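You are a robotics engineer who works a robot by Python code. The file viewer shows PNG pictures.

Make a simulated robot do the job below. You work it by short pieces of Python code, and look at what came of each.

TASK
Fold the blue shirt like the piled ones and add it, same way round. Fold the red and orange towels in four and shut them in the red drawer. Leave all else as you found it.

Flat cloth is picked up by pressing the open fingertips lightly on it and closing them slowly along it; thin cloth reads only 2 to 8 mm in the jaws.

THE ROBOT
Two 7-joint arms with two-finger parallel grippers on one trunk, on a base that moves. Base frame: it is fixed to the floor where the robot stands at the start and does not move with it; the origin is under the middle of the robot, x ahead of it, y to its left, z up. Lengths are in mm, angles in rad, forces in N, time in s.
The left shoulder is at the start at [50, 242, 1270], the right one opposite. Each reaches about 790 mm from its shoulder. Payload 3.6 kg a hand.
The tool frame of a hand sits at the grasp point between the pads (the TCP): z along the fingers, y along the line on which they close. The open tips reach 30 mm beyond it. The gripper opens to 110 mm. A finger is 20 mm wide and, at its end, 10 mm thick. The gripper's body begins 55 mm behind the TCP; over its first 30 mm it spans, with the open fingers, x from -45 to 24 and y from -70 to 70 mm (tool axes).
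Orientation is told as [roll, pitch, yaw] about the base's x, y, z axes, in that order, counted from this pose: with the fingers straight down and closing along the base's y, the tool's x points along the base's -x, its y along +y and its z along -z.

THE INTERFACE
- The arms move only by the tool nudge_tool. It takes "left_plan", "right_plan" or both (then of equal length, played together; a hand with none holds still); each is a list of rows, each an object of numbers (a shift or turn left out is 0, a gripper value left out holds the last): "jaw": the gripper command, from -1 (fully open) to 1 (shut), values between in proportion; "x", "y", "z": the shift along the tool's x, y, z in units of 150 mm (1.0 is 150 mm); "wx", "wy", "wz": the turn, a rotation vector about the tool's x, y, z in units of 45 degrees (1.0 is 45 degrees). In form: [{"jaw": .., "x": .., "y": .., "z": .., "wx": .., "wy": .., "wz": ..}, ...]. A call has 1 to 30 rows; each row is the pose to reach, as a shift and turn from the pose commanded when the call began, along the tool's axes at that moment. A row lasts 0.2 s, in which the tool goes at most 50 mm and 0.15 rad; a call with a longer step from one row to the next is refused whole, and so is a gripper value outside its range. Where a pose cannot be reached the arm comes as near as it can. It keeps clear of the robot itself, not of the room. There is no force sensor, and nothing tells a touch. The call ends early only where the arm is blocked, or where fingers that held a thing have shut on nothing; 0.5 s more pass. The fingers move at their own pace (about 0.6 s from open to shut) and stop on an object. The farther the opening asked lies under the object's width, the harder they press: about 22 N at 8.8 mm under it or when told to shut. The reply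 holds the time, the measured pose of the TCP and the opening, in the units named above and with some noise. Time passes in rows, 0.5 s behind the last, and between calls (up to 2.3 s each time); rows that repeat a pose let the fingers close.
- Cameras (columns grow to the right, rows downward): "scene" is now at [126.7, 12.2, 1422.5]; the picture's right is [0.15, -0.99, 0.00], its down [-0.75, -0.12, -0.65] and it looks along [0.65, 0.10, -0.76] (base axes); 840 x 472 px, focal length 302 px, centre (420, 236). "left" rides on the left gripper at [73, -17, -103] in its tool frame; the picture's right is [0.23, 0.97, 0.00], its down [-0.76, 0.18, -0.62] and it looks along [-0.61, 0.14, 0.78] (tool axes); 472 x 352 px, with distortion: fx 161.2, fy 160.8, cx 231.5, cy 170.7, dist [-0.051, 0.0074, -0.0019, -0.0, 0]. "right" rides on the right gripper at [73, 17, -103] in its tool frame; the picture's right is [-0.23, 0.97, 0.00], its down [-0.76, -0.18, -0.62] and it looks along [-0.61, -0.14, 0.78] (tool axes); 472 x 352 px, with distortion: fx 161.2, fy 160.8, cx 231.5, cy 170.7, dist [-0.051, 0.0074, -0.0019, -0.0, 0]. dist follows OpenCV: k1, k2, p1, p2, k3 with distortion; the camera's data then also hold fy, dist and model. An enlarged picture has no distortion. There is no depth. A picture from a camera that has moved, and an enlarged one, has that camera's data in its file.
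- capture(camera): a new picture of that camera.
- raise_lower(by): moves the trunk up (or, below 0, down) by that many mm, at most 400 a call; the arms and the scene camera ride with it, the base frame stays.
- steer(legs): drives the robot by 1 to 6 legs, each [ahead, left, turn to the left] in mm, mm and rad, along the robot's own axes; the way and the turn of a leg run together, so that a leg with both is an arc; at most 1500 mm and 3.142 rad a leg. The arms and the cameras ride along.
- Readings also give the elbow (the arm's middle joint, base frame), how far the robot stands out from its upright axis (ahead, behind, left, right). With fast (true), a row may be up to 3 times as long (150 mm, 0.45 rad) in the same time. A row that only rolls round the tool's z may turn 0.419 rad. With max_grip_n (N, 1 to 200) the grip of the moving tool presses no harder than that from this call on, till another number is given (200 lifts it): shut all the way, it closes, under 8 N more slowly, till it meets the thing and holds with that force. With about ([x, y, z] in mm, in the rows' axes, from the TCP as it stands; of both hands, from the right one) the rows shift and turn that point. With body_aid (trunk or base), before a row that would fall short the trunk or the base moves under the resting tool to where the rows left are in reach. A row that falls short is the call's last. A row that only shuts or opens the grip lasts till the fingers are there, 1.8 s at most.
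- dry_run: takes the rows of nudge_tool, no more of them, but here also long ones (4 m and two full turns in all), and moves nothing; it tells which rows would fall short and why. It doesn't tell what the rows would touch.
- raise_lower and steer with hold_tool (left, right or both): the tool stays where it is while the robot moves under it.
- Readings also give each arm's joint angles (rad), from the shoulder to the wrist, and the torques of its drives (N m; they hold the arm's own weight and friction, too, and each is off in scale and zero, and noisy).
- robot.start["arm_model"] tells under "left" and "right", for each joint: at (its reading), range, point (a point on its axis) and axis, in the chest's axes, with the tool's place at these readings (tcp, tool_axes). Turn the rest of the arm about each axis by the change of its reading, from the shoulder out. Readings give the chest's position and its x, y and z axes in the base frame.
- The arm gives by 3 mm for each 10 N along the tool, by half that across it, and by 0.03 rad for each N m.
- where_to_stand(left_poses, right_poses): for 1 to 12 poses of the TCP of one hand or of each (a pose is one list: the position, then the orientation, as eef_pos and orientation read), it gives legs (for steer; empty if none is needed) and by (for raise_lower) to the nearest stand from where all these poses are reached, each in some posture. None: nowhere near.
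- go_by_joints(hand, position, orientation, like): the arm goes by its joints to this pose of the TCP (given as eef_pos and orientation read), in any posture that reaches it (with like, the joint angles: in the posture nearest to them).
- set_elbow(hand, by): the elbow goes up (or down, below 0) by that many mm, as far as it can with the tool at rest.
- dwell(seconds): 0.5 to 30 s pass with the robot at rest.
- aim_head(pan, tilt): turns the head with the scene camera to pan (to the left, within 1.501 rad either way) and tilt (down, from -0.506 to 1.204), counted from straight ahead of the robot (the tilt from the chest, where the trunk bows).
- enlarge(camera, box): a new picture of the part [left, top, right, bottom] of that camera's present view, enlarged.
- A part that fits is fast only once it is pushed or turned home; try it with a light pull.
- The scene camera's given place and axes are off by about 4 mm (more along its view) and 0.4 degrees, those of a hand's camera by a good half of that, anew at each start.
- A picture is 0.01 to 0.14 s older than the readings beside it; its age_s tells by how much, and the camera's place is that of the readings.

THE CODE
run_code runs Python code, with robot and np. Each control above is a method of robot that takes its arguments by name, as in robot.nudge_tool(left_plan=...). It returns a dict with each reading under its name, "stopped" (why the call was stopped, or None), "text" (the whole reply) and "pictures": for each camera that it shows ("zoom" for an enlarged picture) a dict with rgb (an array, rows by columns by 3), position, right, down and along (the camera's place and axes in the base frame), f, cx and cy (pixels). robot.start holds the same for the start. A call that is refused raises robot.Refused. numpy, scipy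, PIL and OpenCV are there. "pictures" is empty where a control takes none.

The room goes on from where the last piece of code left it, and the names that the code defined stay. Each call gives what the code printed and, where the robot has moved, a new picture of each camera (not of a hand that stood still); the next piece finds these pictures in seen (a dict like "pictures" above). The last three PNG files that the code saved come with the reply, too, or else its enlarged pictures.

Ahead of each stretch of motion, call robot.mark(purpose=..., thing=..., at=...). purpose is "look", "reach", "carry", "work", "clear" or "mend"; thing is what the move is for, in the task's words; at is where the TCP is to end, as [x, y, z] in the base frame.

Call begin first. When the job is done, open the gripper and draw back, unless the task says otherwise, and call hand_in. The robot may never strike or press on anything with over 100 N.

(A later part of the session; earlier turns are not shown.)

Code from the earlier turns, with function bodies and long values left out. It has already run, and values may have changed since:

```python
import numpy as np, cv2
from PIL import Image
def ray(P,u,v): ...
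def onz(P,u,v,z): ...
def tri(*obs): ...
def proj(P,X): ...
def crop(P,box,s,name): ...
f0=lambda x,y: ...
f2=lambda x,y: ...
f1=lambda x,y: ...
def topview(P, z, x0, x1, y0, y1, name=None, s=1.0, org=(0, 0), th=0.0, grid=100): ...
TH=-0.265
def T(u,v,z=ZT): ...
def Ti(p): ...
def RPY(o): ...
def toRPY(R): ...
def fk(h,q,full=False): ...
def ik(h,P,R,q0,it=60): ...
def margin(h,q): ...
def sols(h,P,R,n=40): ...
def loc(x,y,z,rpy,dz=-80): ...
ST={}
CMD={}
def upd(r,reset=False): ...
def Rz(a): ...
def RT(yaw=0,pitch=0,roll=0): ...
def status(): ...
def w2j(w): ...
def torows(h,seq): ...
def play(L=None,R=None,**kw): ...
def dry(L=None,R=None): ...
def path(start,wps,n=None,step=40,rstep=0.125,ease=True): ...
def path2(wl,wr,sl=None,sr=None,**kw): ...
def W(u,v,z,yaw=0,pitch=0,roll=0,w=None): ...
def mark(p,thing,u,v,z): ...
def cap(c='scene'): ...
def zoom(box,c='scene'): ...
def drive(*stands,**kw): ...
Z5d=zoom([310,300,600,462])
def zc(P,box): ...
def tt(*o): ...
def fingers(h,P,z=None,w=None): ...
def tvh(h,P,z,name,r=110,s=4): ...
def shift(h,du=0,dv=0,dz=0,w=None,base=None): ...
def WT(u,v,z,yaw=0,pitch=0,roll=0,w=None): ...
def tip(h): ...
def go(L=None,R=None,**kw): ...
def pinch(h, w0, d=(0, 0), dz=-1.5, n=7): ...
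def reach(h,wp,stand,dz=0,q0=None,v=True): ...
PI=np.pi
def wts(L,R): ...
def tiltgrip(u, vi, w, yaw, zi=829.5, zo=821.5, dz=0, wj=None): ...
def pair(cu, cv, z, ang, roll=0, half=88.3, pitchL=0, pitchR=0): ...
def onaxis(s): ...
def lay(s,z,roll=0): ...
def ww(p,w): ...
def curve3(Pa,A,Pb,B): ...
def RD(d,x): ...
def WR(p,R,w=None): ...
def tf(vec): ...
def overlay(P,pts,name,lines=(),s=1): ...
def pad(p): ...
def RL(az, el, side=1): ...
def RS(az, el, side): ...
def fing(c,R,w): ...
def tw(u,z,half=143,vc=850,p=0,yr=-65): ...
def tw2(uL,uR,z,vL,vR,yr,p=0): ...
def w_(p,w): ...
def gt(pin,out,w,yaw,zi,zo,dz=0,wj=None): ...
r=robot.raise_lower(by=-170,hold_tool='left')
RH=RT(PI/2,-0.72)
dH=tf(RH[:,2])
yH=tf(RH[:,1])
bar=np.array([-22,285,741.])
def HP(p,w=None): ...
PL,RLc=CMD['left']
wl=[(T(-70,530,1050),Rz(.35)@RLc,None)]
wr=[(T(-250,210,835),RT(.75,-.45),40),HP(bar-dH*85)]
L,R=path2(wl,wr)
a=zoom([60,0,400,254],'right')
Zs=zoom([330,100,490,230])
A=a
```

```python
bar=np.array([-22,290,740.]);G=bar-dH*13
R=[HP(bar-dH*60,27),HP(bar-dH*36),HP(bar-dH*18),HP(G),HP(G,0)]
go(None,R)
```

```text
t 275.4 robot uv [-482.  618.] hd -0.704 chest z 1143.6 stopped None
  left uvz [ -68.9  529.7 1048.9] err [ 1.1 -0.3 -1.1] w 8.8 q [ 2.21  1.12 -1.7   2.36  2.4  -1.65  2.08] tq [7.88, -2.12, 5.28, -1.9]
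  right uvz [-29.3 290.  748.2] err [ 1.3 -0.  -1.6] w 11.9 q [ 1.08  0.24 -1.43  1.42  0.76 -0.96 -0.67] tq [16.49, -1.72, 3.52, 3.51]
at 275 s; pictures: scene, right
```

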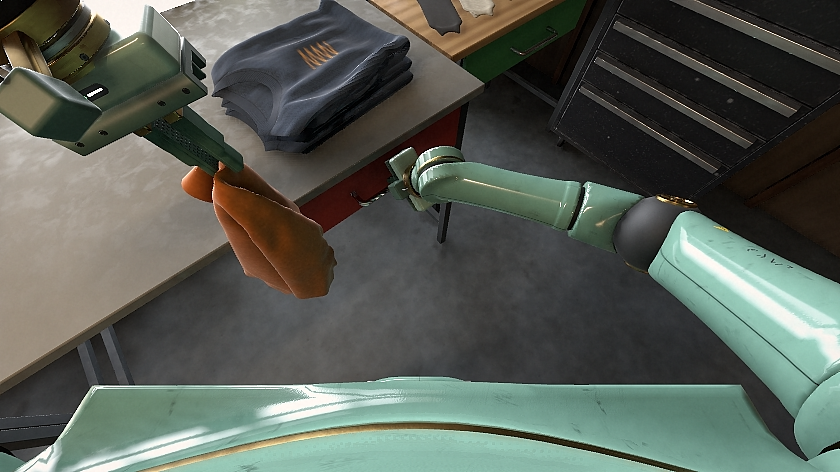

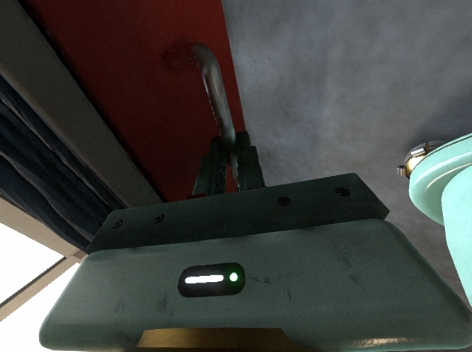

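```python
G=G+[0.5,0,-0.7]
mark('work','red drawer',-290,290,749)
R=[HP(G-[d,0,0]) for d in(6,16,32,56,84,112,140,166,188,200)]
go(None,R)
```

```text
t 277.8 robot uv [-482.  618.] hd -0.704 chest z 1143.4 stopped None
  left uvz [ -68.   529.8 1048.3] err [ 2.  -0.2 -1.7] w 8.8 q [ 2.21  1.12 -1.7   2.36  2.4  -1.65  2.08] tq [8.69, -2.64, 5.72, -2.12]
  right uvz [-224.4  290.5  748.2] err [ 5.7  0.5 -0.9] w 11.9 q [ 0.81  0.76 -1.44  2.12  0.47 -1.08 -0.42] tq [5.04, 6.35, 1.06, 4.08]
at 278 s; pictures: scene, right
```

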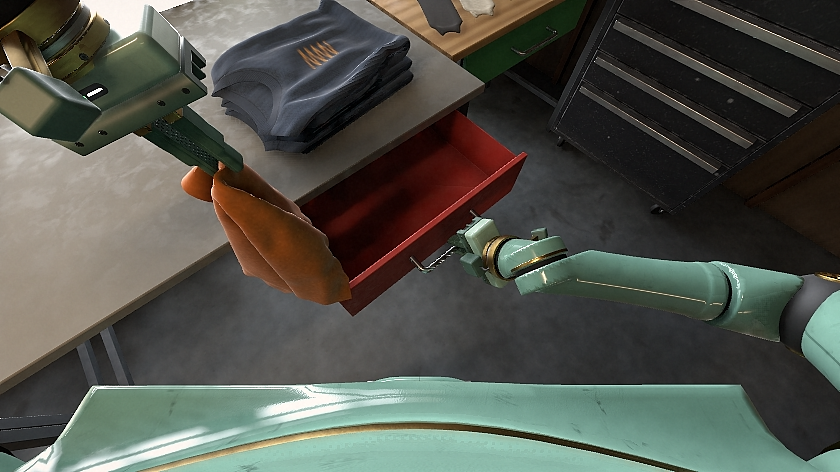

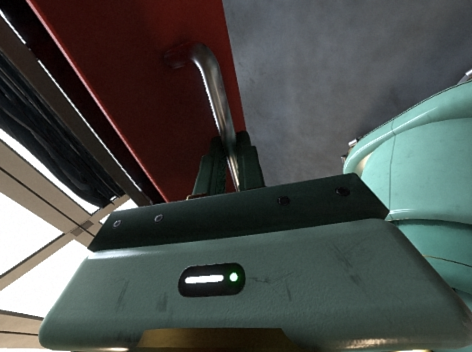

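```python
Zs=zoom([160,130,400,330]);Zl=zoom([150,10,340,190],'left');Zd=zoom([280,90,540,330])
print(tip('left'))
```

```text
[ -70.73139041  522.92599232 1019.21789942]
at 279 s; pictures: 396_zoom.png, 397_zoom.png, 398_zoom.png
```

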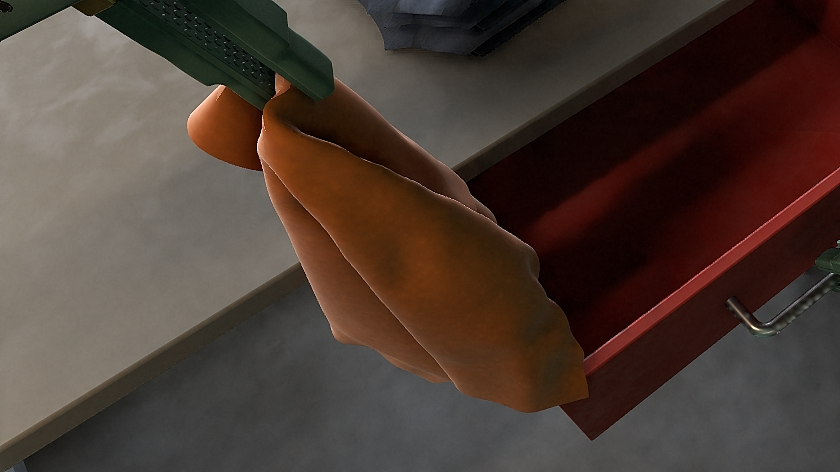

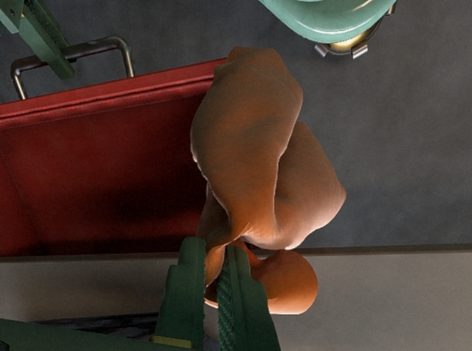

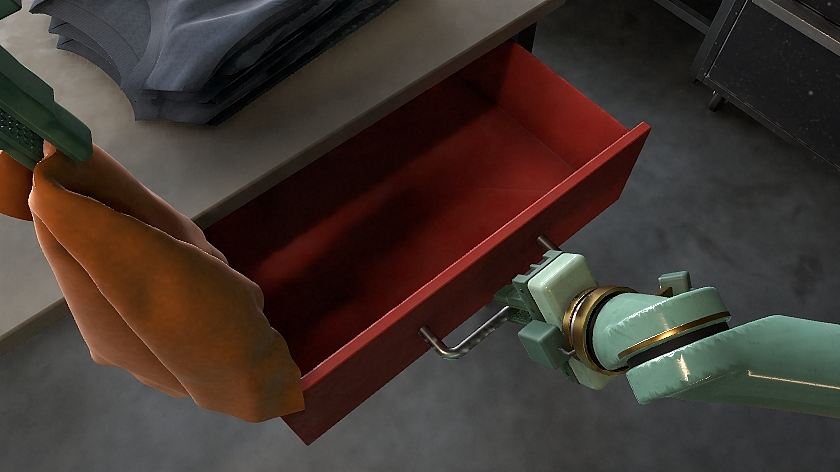

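```python
print('low corner',tt((Zs,588,396),(Zl,235,47)))
print('lobe2',tt((Zs,335,340),(Zl,346,197)))
print('wing',tt((Zs,188,125),(Zl,319,285)))
print('front top corners',Ti(onz(Zd,649,127,797)).round(),Ti(onz(Zd,303,389,797)).round())
def onu(P,x,y,u):
    o,d=ray(P,x,y);q0,q1=Ti(o),Ti(o+d);t=(u-q0[0])/(q1[0]-q0[0]);return (q0+t*(q1-q0)).round()
def onv(P,x,y,v):
    o,d=ray(P,x,y);q0,q1=Ti(o),Ti(o+d);t=(v-q0[1])/(q1[1]-q0[1]);return (q0+t*(q1-q0)).round()
print('front panel',onu(Zd,649,127,-181),onu(Zd,303,389,-181),onu(Zd,307,446,-181))
print('side top',onv(Zd,512,40,75),onv(Zd,628,131,75),'floor edge',onv(Zd,498,106,80),onv(Zd,570,163,80))
```

```text
low corner (array([-184.9,  508.1,  795.2]), [0.9, 0.9])
lobe2 (array([-51.1, 614.8, 819. ]), [1.6, 1.6])
wing (array([ -66.5,  573.2, 1031.8]), [2.0, 2.0])
front top corners [-173.   64.  797.] [-172.  500.  797.]
front panel [-181.   83.  817.] [-181.  501.  821.] [-181.  528.  695.]
side top [ 21.  75. 788.] [-158.   75.  786.] floor edge [ 25.  80. 681.] [-105.   80.  686.]
at 279 s; pictures: none, as the robot has not moved
```

```python
mark('mend','orange towel',-50,560,1110)
PL,RLc=CMD['left']
L=path(CMD['left'],[(T(-45,545,1110),RLc,None)],n=4)
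R=[HP(G-[d,0,0]) for d in(200,200,203,208)]
go(L,R)
```

```text
t 280.3 robot uv [-482.  618.] hd -0.704 chest z 1143.3 stopped None
  left uvz [ -44.   544.9 1108.6] err [ 1.  -0.1 -1.4] w 8.8 q [ 2.35  1.15 -1.66  2.23  2.65 -1.85  2.05] tq [8.5, -4.17, 5.89, -2.36]
  right uvz [-232.3  290.6  748.3] err [ 5.8  0.6 -0.8] w 11.9 q [ 0.8   0.78 -1.44  2.14  0.46 -1.07 -0.42] tq [4.74, 7.48, 0.87, 3.33]
at 281 s; pictures: scene, right, left
```

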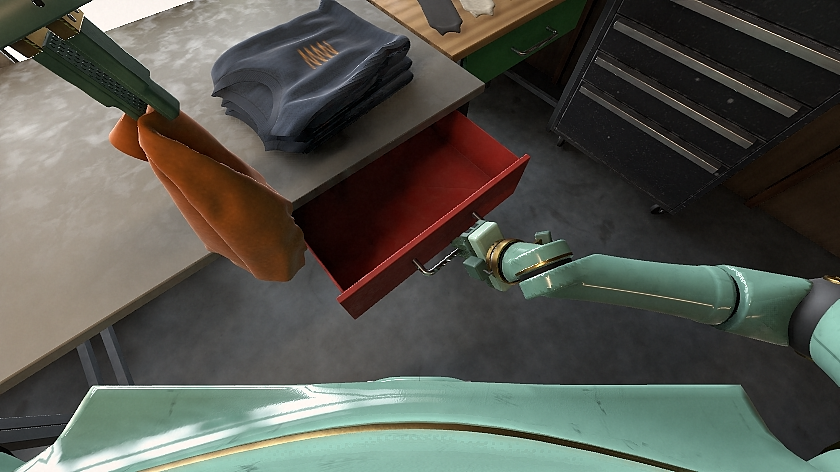

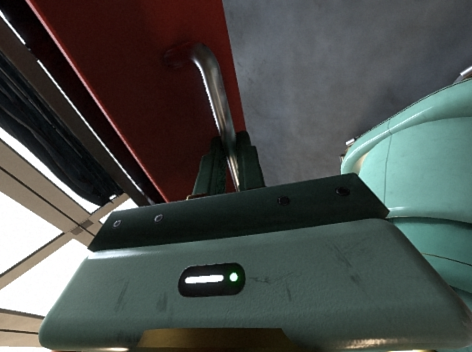

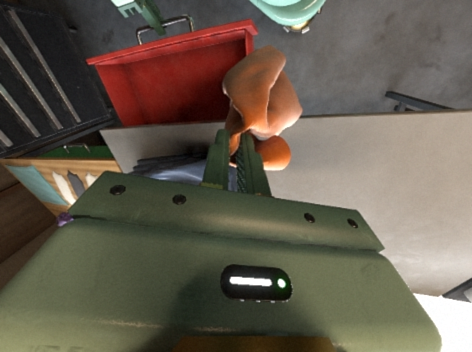

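```python
mark('work','red drawer',-282,290,749)
D=208
for k in range(2):
    play(None,[HP(G-[D+d,0,0]) for d in(8,16,23)]);D+=23
    lag=Ti(ST['right_eef_pos'])[0]-(G[0]-D);print(D,lag)
    if lag>8.5: break
uo=Ti(ST['right_eef_pos'])[0];Gopen=np.array([uo,G[1],G[2]]);print('open by',G[0]+1-uo)
mark('clear','red drawer',-350,290,840)
R=[HP(Gopen),HP(Gopen,32),HP(Gopen-dH*20,34),HP(Gopen-dH*55),HP(Gopen-dH*85+[10,0,20])]
go(None,R)
```

```text
231 6.167886934376327
254 5.855659128834247
open by 249.14434087116575
DRY: right hand would fall short: row 5 (row 5: joint 4 at its end (1 is at the shoulder); short by 23.0 mm and 0.0 rad; the last pose is in reach with the trunk moved by 50.0 mm; with body_aid the robot looks for a place from which the rows are in reach)
Traceback (most recent call last):
  File "code116", line 11, in <module>
    go(None,R)
    ~~^^^^^^^^
  File "code32", line 9, in go
    print('DRY:',r['text']);raise RuntimeError('not in reach; nothing moved')
                            ^^^^^^^^^^^^^^^^^^^^^^^^^^^^^^^^^^^^^^^^^^^^^^^^^
RuntimeError: not in reach; nothing moved
at 284 s; pictures: scene, right
```

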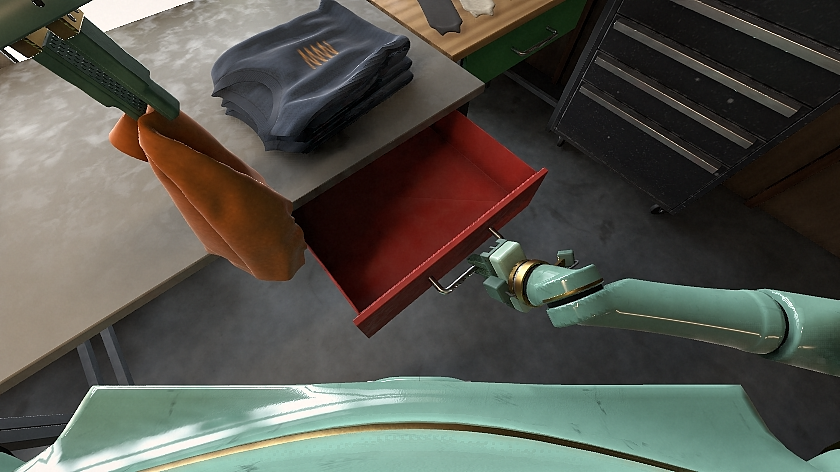

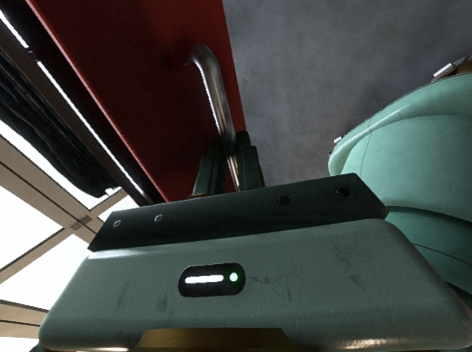

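```python
R=[HP(Gopen),HP(Gopen,32),HP(Gopen-dH*18,34),HP(Gopen-dH*38+[0,-12,0]),HP(Gopen-dH*50+[0,-35,0])]
go(None,R)
mark('mend','orange towel',150,920,1220)
r=robot.raise_lower(by=330,hold_tool='left');upd(r,True);status()
```

```text
t 285.4 robot uv [-482.  618.] hd -0.704 chest z 1143.4 stopped None
  left uvz [ -45.6  544.9 1109.6] err [-0.6 -0.1 -0.4] w 8.8 q [ 2.35  1.15 -1.66  2.23  2.66 -1.85  2.05] tq [8.49, -3.73, 5.17, -2.38]
  right uvz [-310.7  255.6  785.8] err [ 0.5  0.6 -0.9] w 34.8 q [ 0.78  1.11 -1.42  2.38  0.46 -0.97 -0.46] tq [7.9, 6.14, 2.87, 3.77]
t 291.1 robot uv [-482.  618.] hd -0.704 chest z 1472.5 stopped None
  left uvz [ -45.7  544.5 1108.7] err [0. 0. 0.] w 8.8 q [ 1.39  0.98 -1.95  1.95  1.58 -1.03  1.66] tq [11.17, 2.57, 5.74, 2.2]
  right uvz [-310.2  255.  1115.9] err [0. 0. 0.] w 34.8 q [ 0.65  1.02 -1.31  2.19  0.69 -0.91 -0.67] tq [10.38, 6.22, 3.59, 3.59]
at 291 s; pictures: scene, right
```

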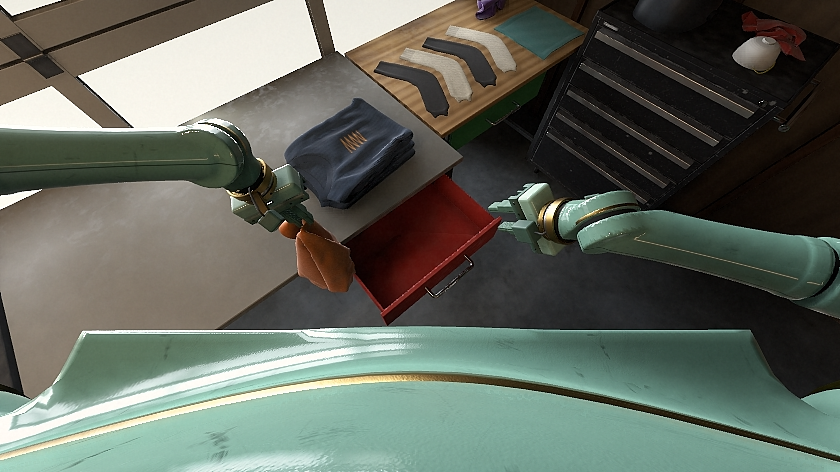

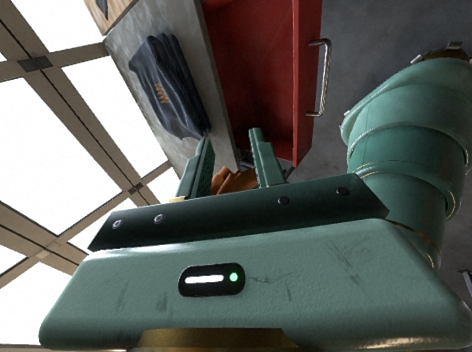

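```python
Zred0=zoom([690,0,840,100])
def at_stand(pose,stand):
    # pose meant for when the robot is at 'stand' -> the same pose relative to the robot as it stands now
    x,y,a=ST['robot x, y, heading'];b=T(stand[0],stand[1],0);Rr=Rz(a-(stand[2]+TH))
    return (np.array([x,y,0])+Rr@(pose[0]-b),Rr@pose[1],pose[2])
st=(-285,870,0)
wl=[at_stand(WT(170,910,1290,0.1,0,-.2),st)]
wr=[at_stand(WR((130,700,1100),RL(PI/2-.25,.4,-1),40),st)]
L,R=path2(wl,wr);go(L,R)
r=drive(st)
Zs=zoom([300,70,500,270]);Zr=cap('right')
```

```text
t 295.3 robot uv [-482.  618.] hd -0.704 chest z 1473.8 stopped None
  left uvz [-103.9  359.2 1319.5] err [1.1 0.9 0.1] w 8.8 q [ 1.79  0.42 -1.76  1.61  2.28 -1.52  1.7 ] tq [15.49, 0.99, 6.6, -1.08]
  right uvz [-298.8  203.3 1112. ] err [-0.9 -0.3  0.3] w 39.8 q [ 0.5   0.96 -1.03  1.58  2.6  -0.81 -1.49] tq [12.01, 7.8, 4.25, 2.84]
legs [[99.67, 310.89, 0.7]]
t 298.1 robot uv [-286.  871.] hd 0.021 chest z 1474.0 stopped None
  left uvz [ 166.9  929.9 1320. ] err [0. 0. 0.] w 8.8 q [ 1.79  0.41 -1.76  1.61  2.28 -1.52  1.71] tq [15.66, 0.96, 6.61, -1.46]
  right uvz [ 125.3  684.6 1111.7] err [0. 0. 0.] w 39.8 q [ 0.5   0.96 -1.03  1.58  2.6  -0.81 -1.49] tq [11.13, 7.03, 4.39, 2.66]
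at 300 s; pictures: scene, right, left, 410_zoom.png, 414_zoom.png
```

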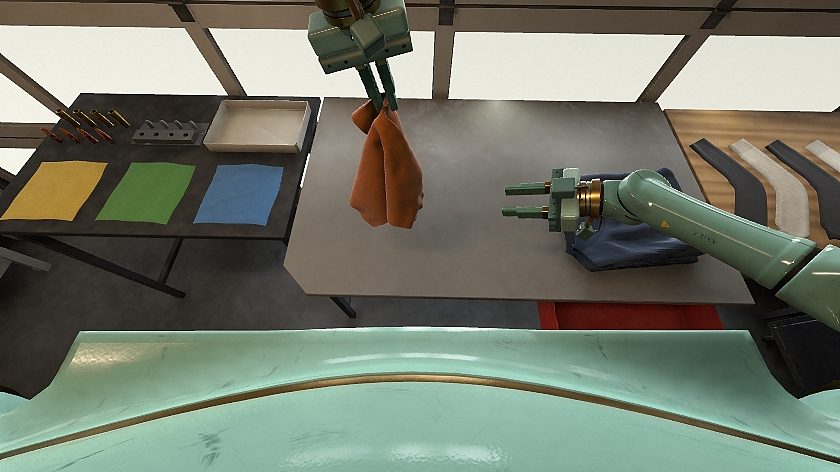

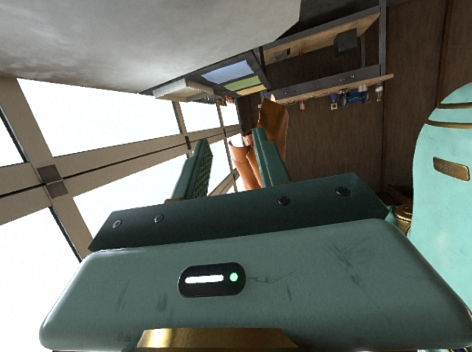

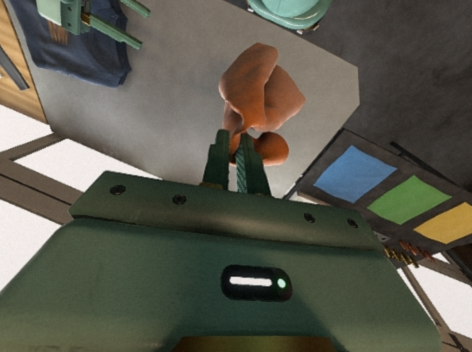

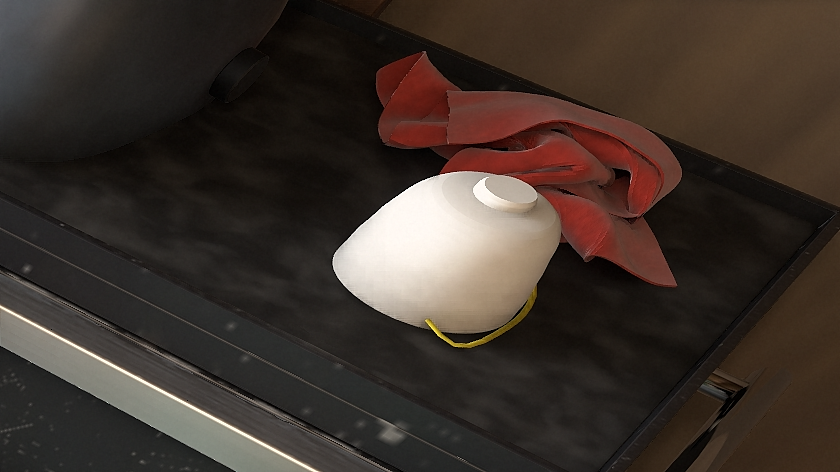

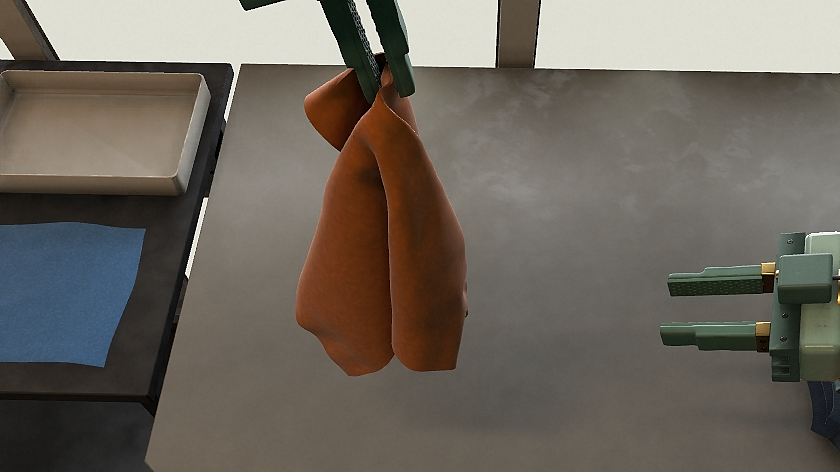

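```python
Zr=zoom([200,80,330,200],'right');Zl=zoom([190,30,330,180],'left')
```

```text
at 301 s; pictures: 417_zoom.png, 418_zoom.png
```

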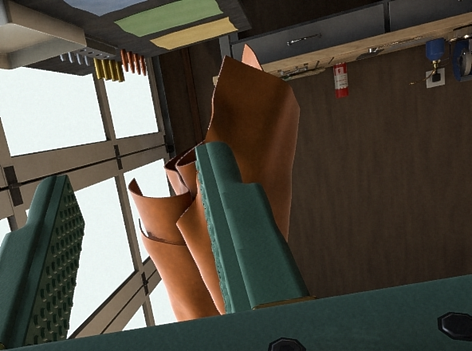

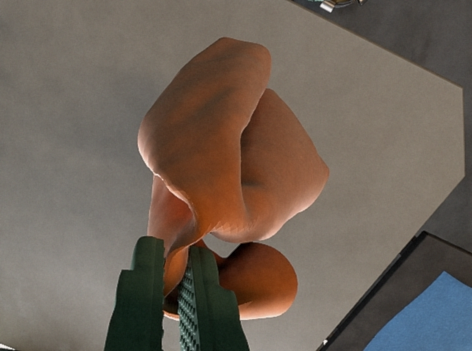

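```python
K,e=tt((Zr,224,56),(Zs,456,369),(Zl,223,38));print(K,e)
print(tt((Zr,224,56),(Zs,456,369)))
print('edge a',curve3(Zs,[(430,370),(405,367)],Zr,[(224,56),(260,69),(290,82),(300,110)]))
print('edge b',curve3(Zs,[(460,340),(465,315)],Zr,[(224,56),(216,85),(210,120),(205,145)]))
print('left lobe corner',tt((Zr,245,44),(Zs,350,375)))
```

```text
[ 100.3  890.3 1046.5] [18.6, 1.5, 19.8]
(array([ 112.9,  890.6, 1041.5]), [7.0, 7.0])
edge a [([93.0, 913.0, 1060.0], 0.0), ([98.0, 936.0, 1056.0], 0.0)]
edge b [([125.0, 887.0, 1059.0], 0.0), ([135.0, 883.0, 1085.0], 0.0)]
left lobe corner (array([ 109.4,  989.7, 1026.1]), [3.8, 3.8])
at 301 s; pictures: none, as the robot has not moved
```

```python
mark('mend','orange towel',130,930,1150)
wl=[WT(170,880,1395,0.1-PI/2,-.35,0)]
RRg=RL(PI/2,-.15,-1)
wr=[WR((135,790,1130),RRg,40)]
L,R=path2(wl,wr);go(L,R)
Zs=zoom([310,40,510,240]);Zr=zoom([140,20,340,190],'right')
```

```text
t 305.0 robot uv [-286.  872.] hd 0.021 chest z 1474.0 stopped None
  left uvz [ 160.3  882.5 1423.2] err [0.6 2.5 0. ] w 8.6 q [ 1.87  0.22 -1.51  1.66  2.17 -1.98  0.59] tq [14.08, 2.24, 6.92, -1.88]
  right uvz [ 135.5  761.9 1125.2] err [ 0.5  1.5 -0.3] w 39.8 q [ 0.37  0.38 -0.48  1.05  2.81 -1.69 -1.4 ] tq [13.31, 3.17, 1.82, 4.39]
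at 306 s; pictures: scene, right, left, 421_zoom.png, 422_zoom.png
```

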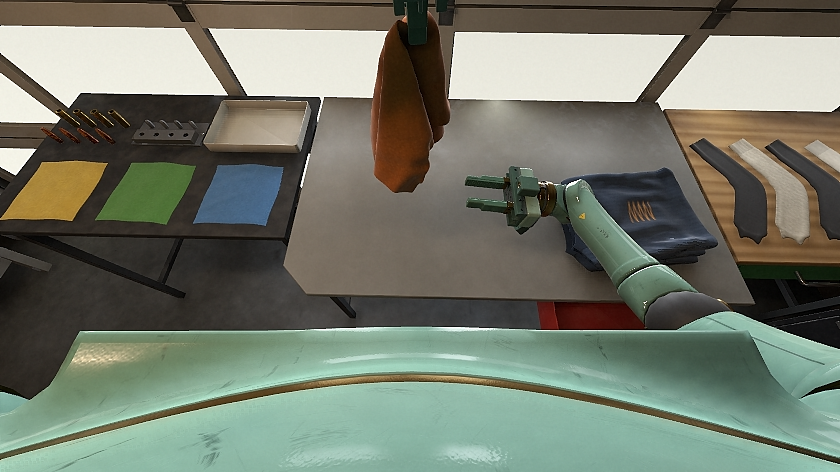

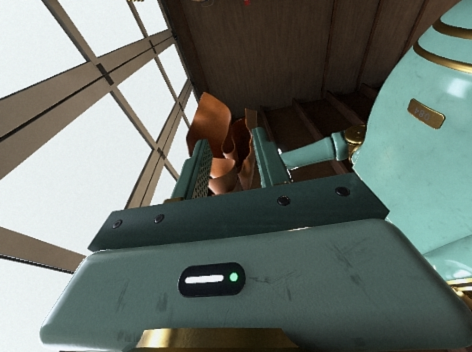

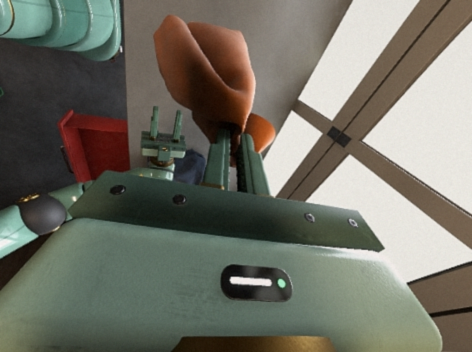

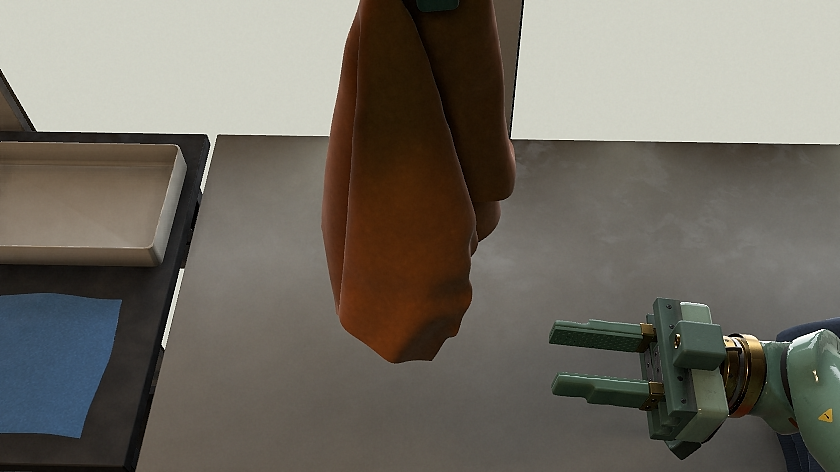

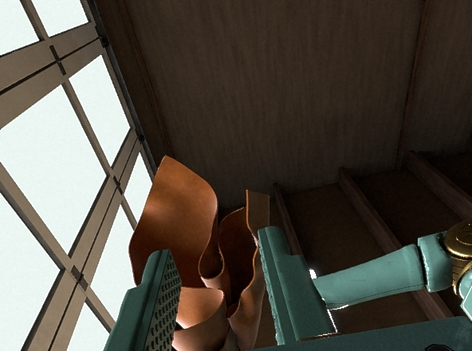

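```python
K,e=tt((Zr,247,190),(Zs,433,360));print(K,e)
print('bottom edge',curve3(Zs,[(415,361),(395,363)],Zr,[(247,190),(268,195),(275,200)]))
print('side edge',curve3(Zs,[(445,341),(458,335),(470,303)],Zr,[(247,190),(247,222),(256,245),(255,275),(238,310)]))
o,d=ray(Zr,165,156);print([Ti(o+d*t).round() for t in(250,300,350,400)])
```

```text
[ 115.9  889.6 1147.7] [1.7, 1.7]
bottom edge [([112.0, 903.0, 1154.0], 0.0), ([101.0, 917.0, 1167.0], 0.0)]
side edge [([117.0, 880.0, 1173.0], 0.0), ([115.0, 870.0, 1183.0], 0.0), ([123.0, 862.0, 1210.0], 0.1)]
[array([ 167.,  904., 1115.]), array([ 176.,  951., 1131.]), array([ 186.,  998., 1146.]), array([ 195., 1044., 1162.])]
at 306 s; pictures: none, as the robot has not moved
```

```python
RRg=RL(PI/2,-.12,-1);dR=tf(RRg[:,2]);gK=np.array([113,905,1164.])
R=path(CMD['right'],[WR(gK-dR*50,RRg,34),WR(gK,RRg)],step=32)
go(None,R)
Zs=zoom([370,130,490,220]);Zr=zoom([170,70,310,180],'right')
```

```text
t 307.9 robot uv [-286.  872.] hd 0.021 chest z 1473.5 stopped None
  left uvz [ 160.6  882.6 1423. ] err [ 0.8  2.6 -0.2] w 8.6 q [ 1.87  0.22 -1.51  1.66  2.17 -1.98  0.59] tq [14.0, 2.27, 6.84, -1.92]
  right uvz [ 113.8  877.  1160. ] err [ 0.8  1.8 -0.4] w 33.9 q [ 0.26  0.19 -0.43  1.35  2.4  -1.41 -1.28] tq [11.59, 0.45, 1.45, 6.01]
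at 308 s; pictures: scene, right, 426_zoom.png, 427_zoom.png
```

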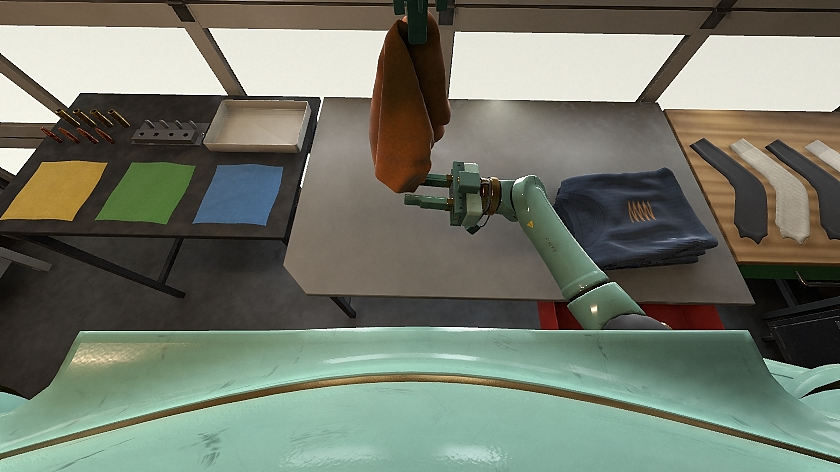

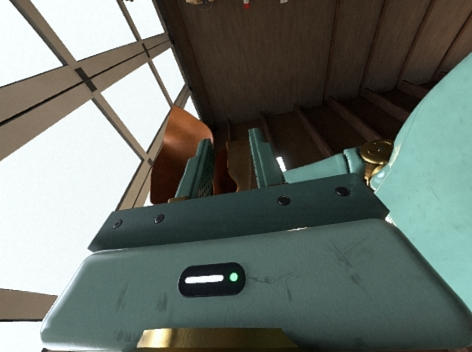

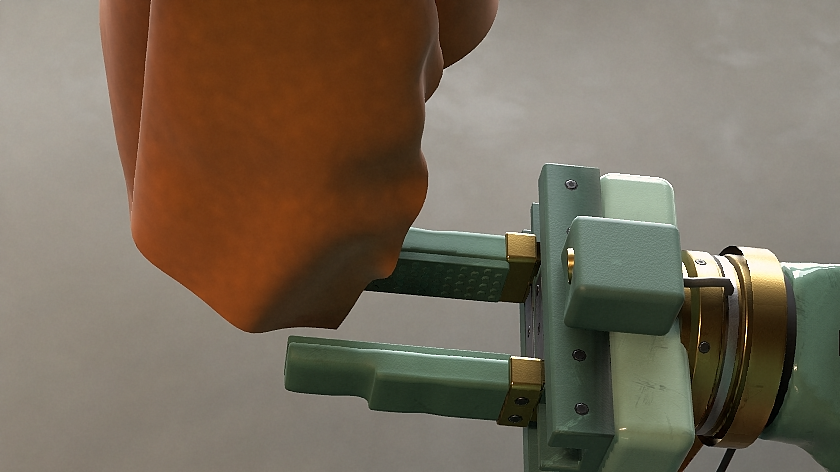

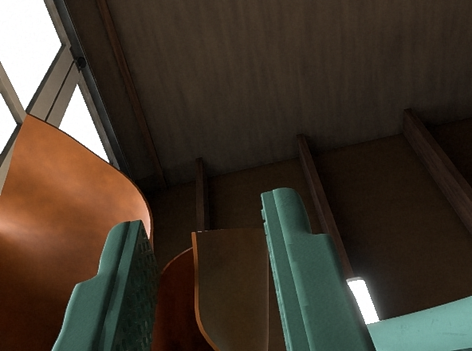

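```python
K,e=tt((Zr,193,232),(Zs,337,328));print(K,e,tip('right'))
gK=np.array([114,K[1]+15,K[2]+14])
go(None,[WR(gK,RRg,34),WR(gK,RRg,0)])
Zs=zoom([370,130,490,220])
```

```text
[ 115.7  891.8 1149.1] [0.5, 0.5] [ 113.70208107  906.79040766 1163.64485041]
t 308.6 robot uv [-286.  872.] hd 0.021 chest z 1473.5 stopped None
  left uvz [ 160.6  882.8 1423. ] err [ 0.9  2.8 -0.2] w 8.6 q [ 1.87  0.22 -1.51  1.66  2.17 -1.98  0.59] tq [14.11, 1.62, 6.53, -1.65]
  right uvz [ 114.8  879.6 1158.9] err [ 0.8  2.6 -0.6] w 2.0 q [ 0.27  0.18 -0.44  1.34  2.4  -1.41 -1.28] tq [12.04, 0.01, 1.56, 5.83]
at 309 s; pictures: scene, right, 431_zoom.png
```

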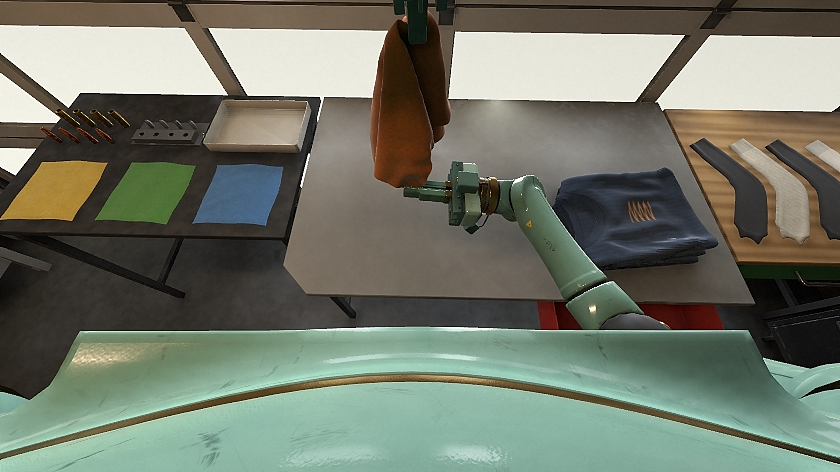

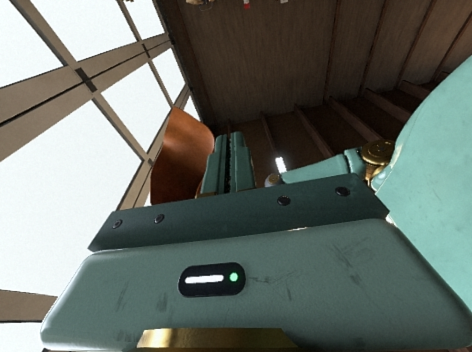

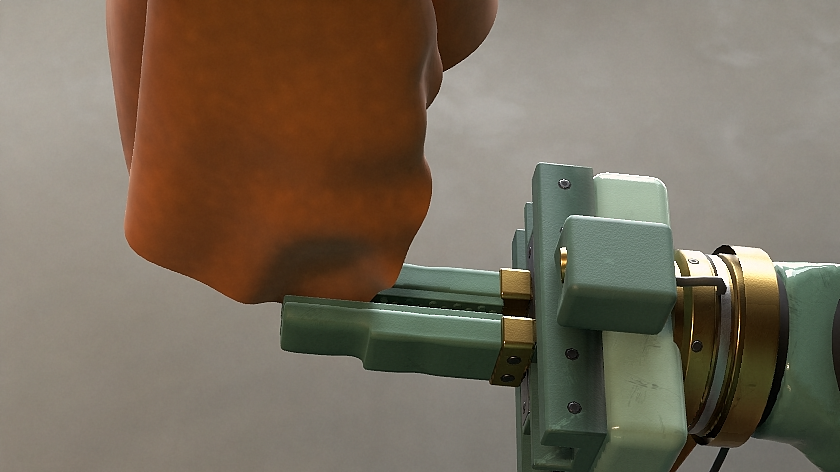

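```python
mark('mend','orange towel',170,810,1350)
wr=[WR((135,860,1225),RL(PI/2,.55,-1)),WR((165,820,1322),RL(PI/2,1.35,-1))]
wl=[WT(170,990,1350,-1.5,-.2,-.3),WT(170,1030,1230,-PI/2,0,-.6)]
L,R=path2(wl,wr)
print([round(np.linalg.norm((a[0]+30*a[1][:,2])-(b[0]+30*b[1][:,2]))) for a,b in zip(L,R)])
L+= [(L[-1][0],L[-1][1],40)]+path(L[-1][:2],[WR((150,1080,1150),RL(-PI/2,.55,-1),44)])
go(L,R)
Zs=zoom([330,50,530,260]);Zl=zoom([130,20,350,200],'left')
```

```text
[232, 218, 206, 197, 190, 185, 180, 178, 179, 185, 195, 209, 222, 229]
t 313.7 robot uv [-286.  872.] hd 0.021 chest z 1473.5 stopped None
  left uvz [ 150.3 1108.1 1165.4] err [ 0.3  2.5 -0.3] w 44.4 q [ 0.71  0.9  -0.92  1.43  2.52 -1.38 -1.12] tq [11.87, 7.1, 5.78, 3.13]
  right uvz [ 166.   815.4 1351. ] err [ 1.   1.9 -0.3] w 2.0 q [ 1.47  0.44 -1.22  1.65  2.26 -2.06  0.34] tq [19.64, 0.23, 4.86, -0.04]
at 315 s; pictures: scene, right, left, 435_zoom.png, 436_zoom.png
```

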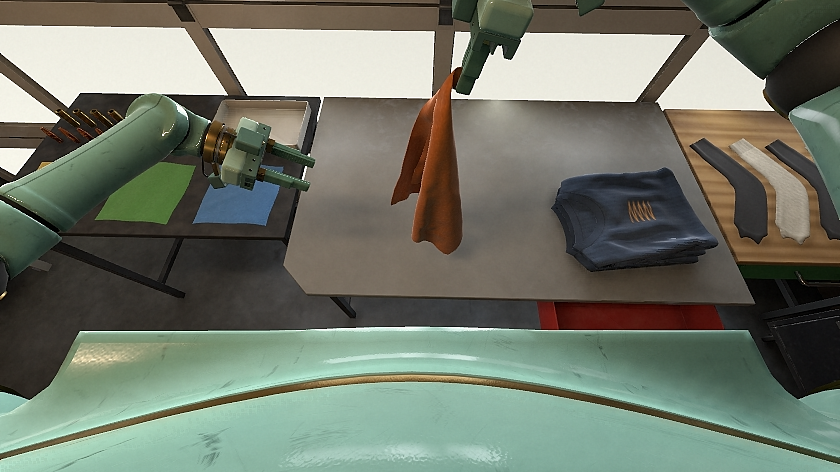

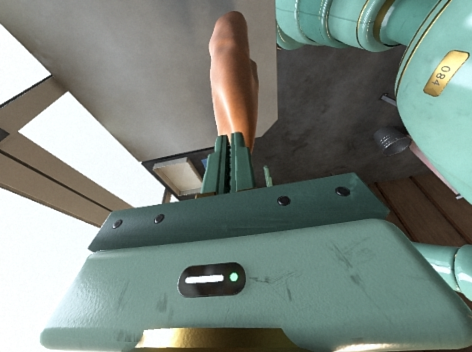

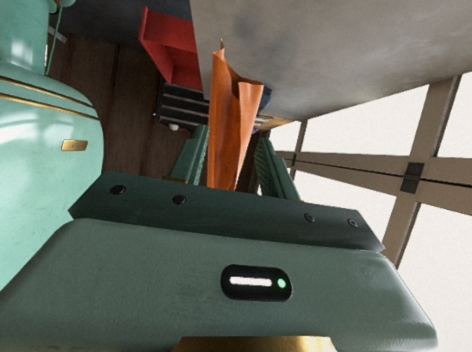

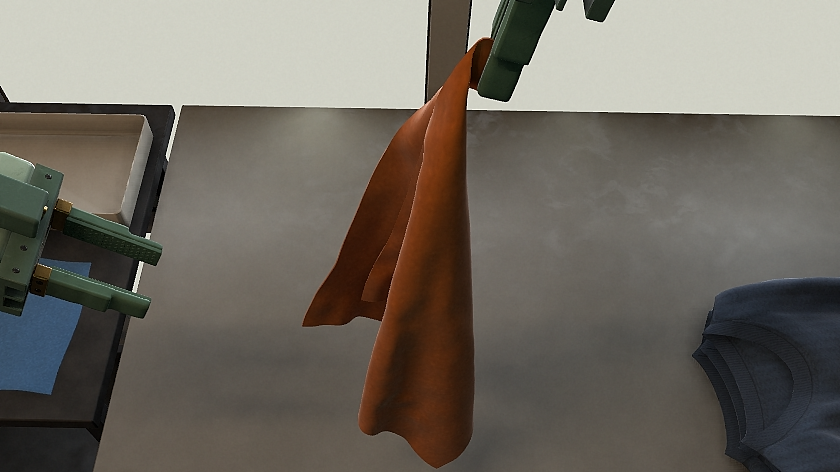

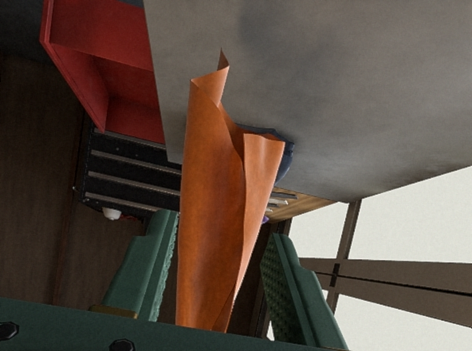

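```python
for c in[(244,133),(286,142),(221,49),(191,80)]: print(c,tt((Zs,303,326),(Zl,*c)), tt((Zs,362,301),(Zl,*c)))
o,d=ray(Zs,303,326);overlay(Zl,{int(Ti(o+d*t)[2]):Ti(o+d*t) for t in range(600,820,30)},'t0.png',s=2)
Zs2=zoom([375,120,455,225]);Image.fromarray(Zs2['rgb']).save('t1.png')
```

```text
(244, 133) (array([ 169.7,  975.8, 1052.2]), [5.5, 5.5]) (array([ 189.2,  921.9, 1040.6]), [22.1, 22.1])
(286, 142) (array([ 193.9,  978. , 1043.1]), [9.2, 9.2]) (array([ 220.6,  920.7, 1027. ]), [5.0, 5.0])
(221, 49) (array([ 160.3,  988.3, 1022.3]), [31.9, 31.9]) (array([ 176.2,  938.6, 1009.6]), [54.3, 54.3])
(191, 80) (array([ 143.1,  984.2, 1046.4]), [32.5, 32.5]) (array([ 155.3,  936. , 1038.1]), [53.8, 53.8])
at 318 s; pictures: t0.png, t1.png
```

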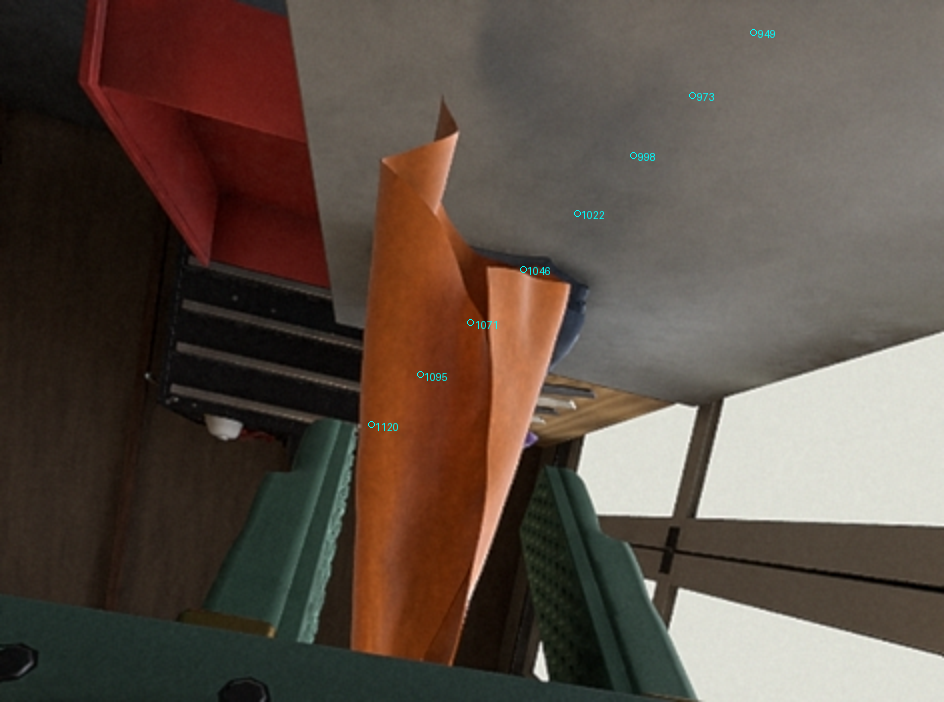

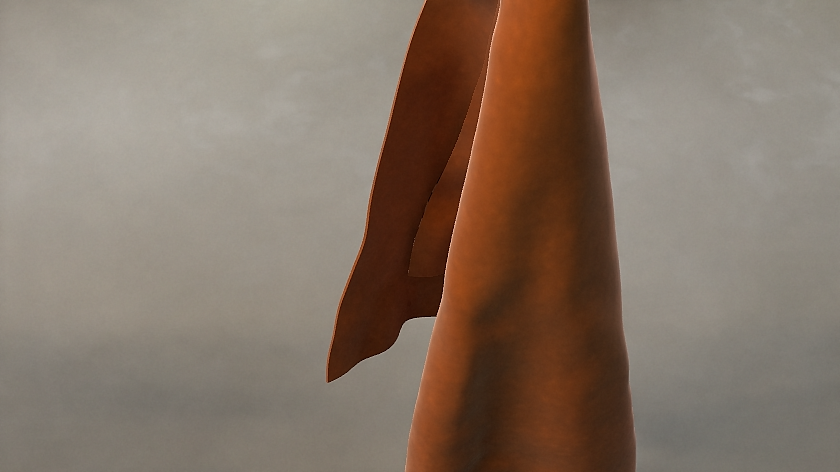

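```python
Zs=zoom([330,50,530,260]);Zl=zoom([170,40,330,180],'left');Zs3=zoom([330,50,530,260])
```

```text
at 322 s; pictures: 439_zoom.png, 440_zoom.png, 441_zoom.png
```

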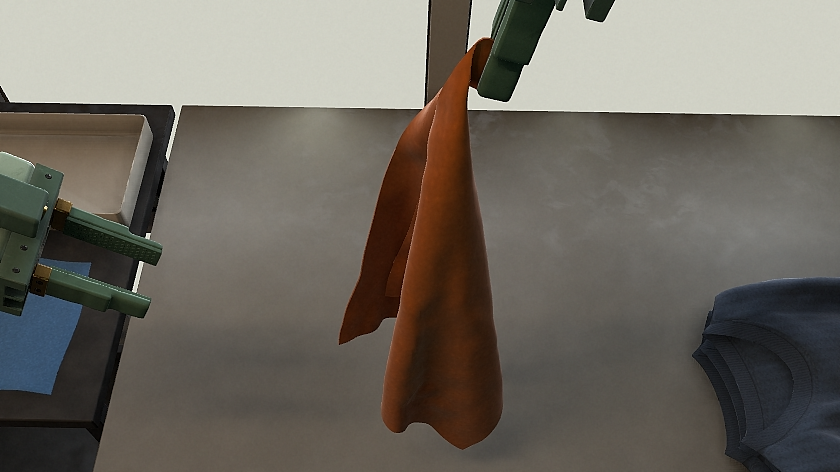

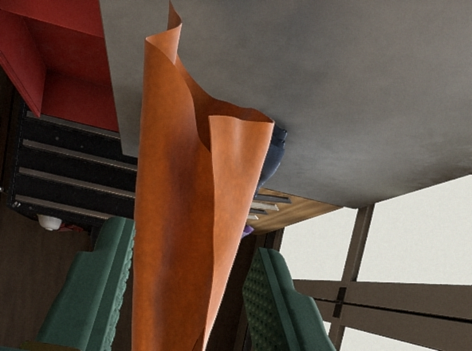

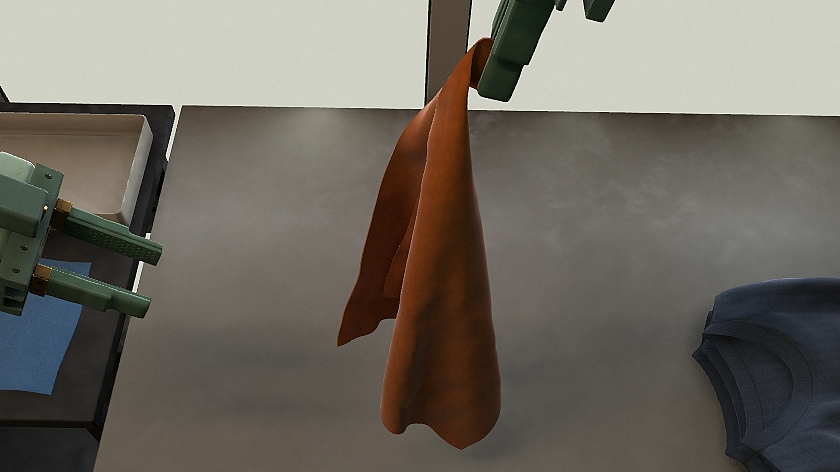

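```python
K,e=tt((Zs,339,345),(Zl,209,115));print(K,e)
print('top edge',curve3(Zs,[(346,310),(360,270),(380,190),(400,135)],Zl,[(209,115),(212,160),(215,200),(210,280),(204,335)]))
print('low edge',curve3(Zs,[(360,337),(378,328),(385,318)],Zl,[(209,115),(235,116),(245,120),(273,122)]))
```

```text
[ 162.5  940.8 1036.1] [2.5, 2.5]
top edge [([175.0, 931.0, 1081.0], 0.1), ([186.0, 916.0, 1127.0], 0.0), ([200.0, 896.0, 1202.0], 4.9), ([216.0, 877.0, 1219.0], 23.3)]
low edge [([184.0, 921.0, 1023.0], 0.0), ([202.0, 903.0, 1014.0], 0.0), ([218.0, 897.0, 1009.0], 0.1)]
at 322 s; pictures: none, as the robot has not moved
```

```python
RLg=RL(-0.85,.35,-1);dL=tf(RLg[:,2]);gK=np.array([177,926,1043.])
L=path(CMD['left'],[WR(gK-dL*75,RLg,36),WR(gK-dL*48,RLg)])
dry(L+[WR(gK,RLg)],None);go(L,None)
Zs=zoom([340,150,460,240]);Zl=zoom([160,40,320,180],'left')
```

```text
dry: every row is in reach
t 326.8 robot uv [-286.  872.] hd 0.021 chest z 1473.5 stopped None
  left uvz [ 128.3  983.2 1069.4] err [-0.4  2.2 -0.3] w 35.4 q [ 0.53  0.79 -1.34  1.71  1.87  0.16 -1.15] tq [8.7, 5.21, 4.37, 4.94]
  right uvz [ 165.7  815.4 1351.2] err [ 0.7  1.9 -0.1] w 2.0 q [ 1.47  0.44 -1.22  1.65  2.26 -2.06  0.34] tq [19.13, 0.65, 4.91, -0.08]
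at 327 s; pictures: scene, left, 445_zoom.png, 446_zoom.png
```

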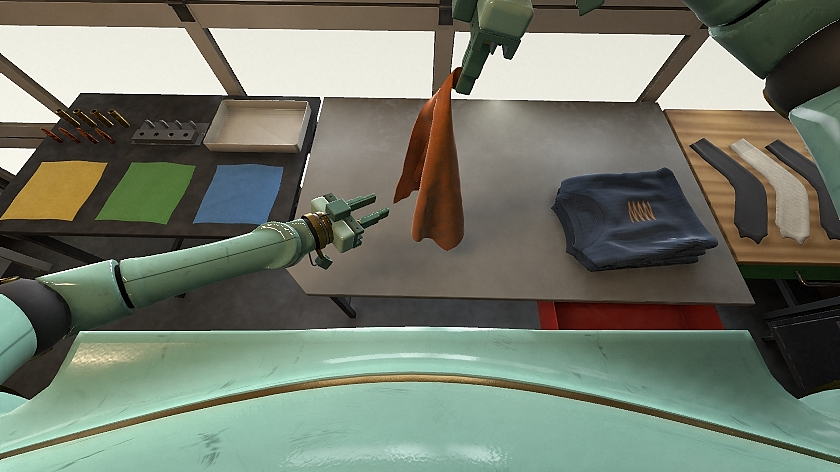

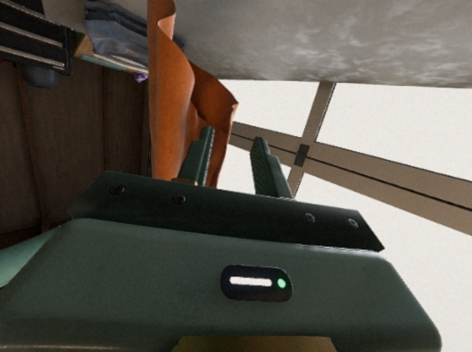

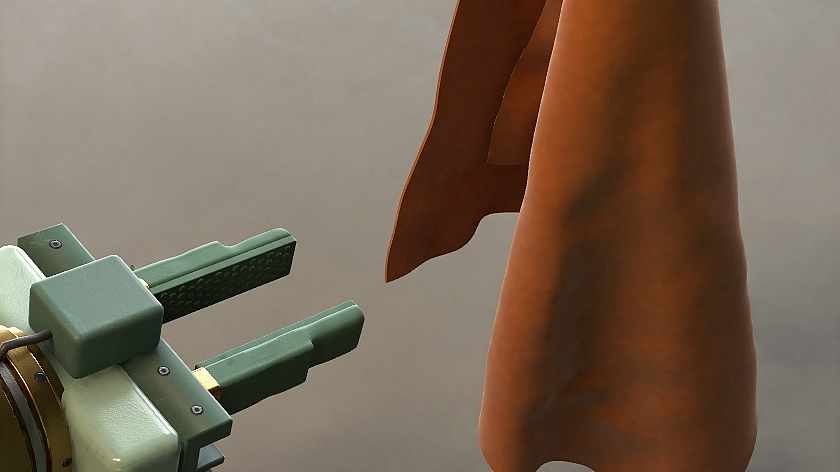

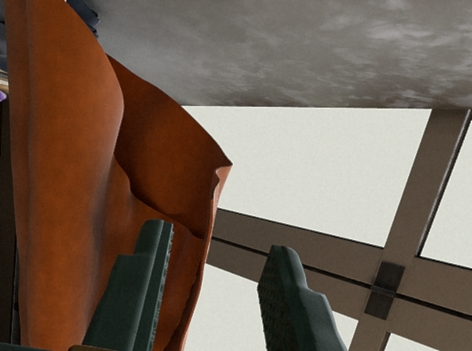

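```python
K,e=tt((Zs,386,282),(Zl,219,180));print(K,e)
gK=K+np.array([dL[0],dL[1],0])/np.hypot(dL[0],dL[1])*20+[0,0,7];print(gK)
go([WR(gK-dL*28,RLg,34),WR(gK-dL*8,RLg),WR(gK,RLg),WR(gK,RLg,0)],None)
Zs=zoom([340,150,460,240])
```

```text
[ 166.   940.2 1028.8] [3.3, 3.3]
[ 179.19966292  925.1743919  1035.8       ]
t 328.4 robot uv [-286.  872.] hd 0.021 chest z 1473.5 stopped None
  left uvz [ 161.2  948.  1045.1] err [ 0.6  1.7 -1. ] w 2.0 q [ 0.44  0.58 -1.14  1.5   1.74 -0.01 -1.06] tq [9.31, 2.95, 4.28, 5.48]
  right uvz [ 166.4  815.2 1350.8] err [ 1.4  1.8 -0.5] w 2.0 q [ 1.47  0.44 -1.22  1.65  2.26 -2.06  0.34] tq [19.66, 0.18, 5.22, 0.09]
at 328 s; pictures: scene, left, 450_zoom.png
```

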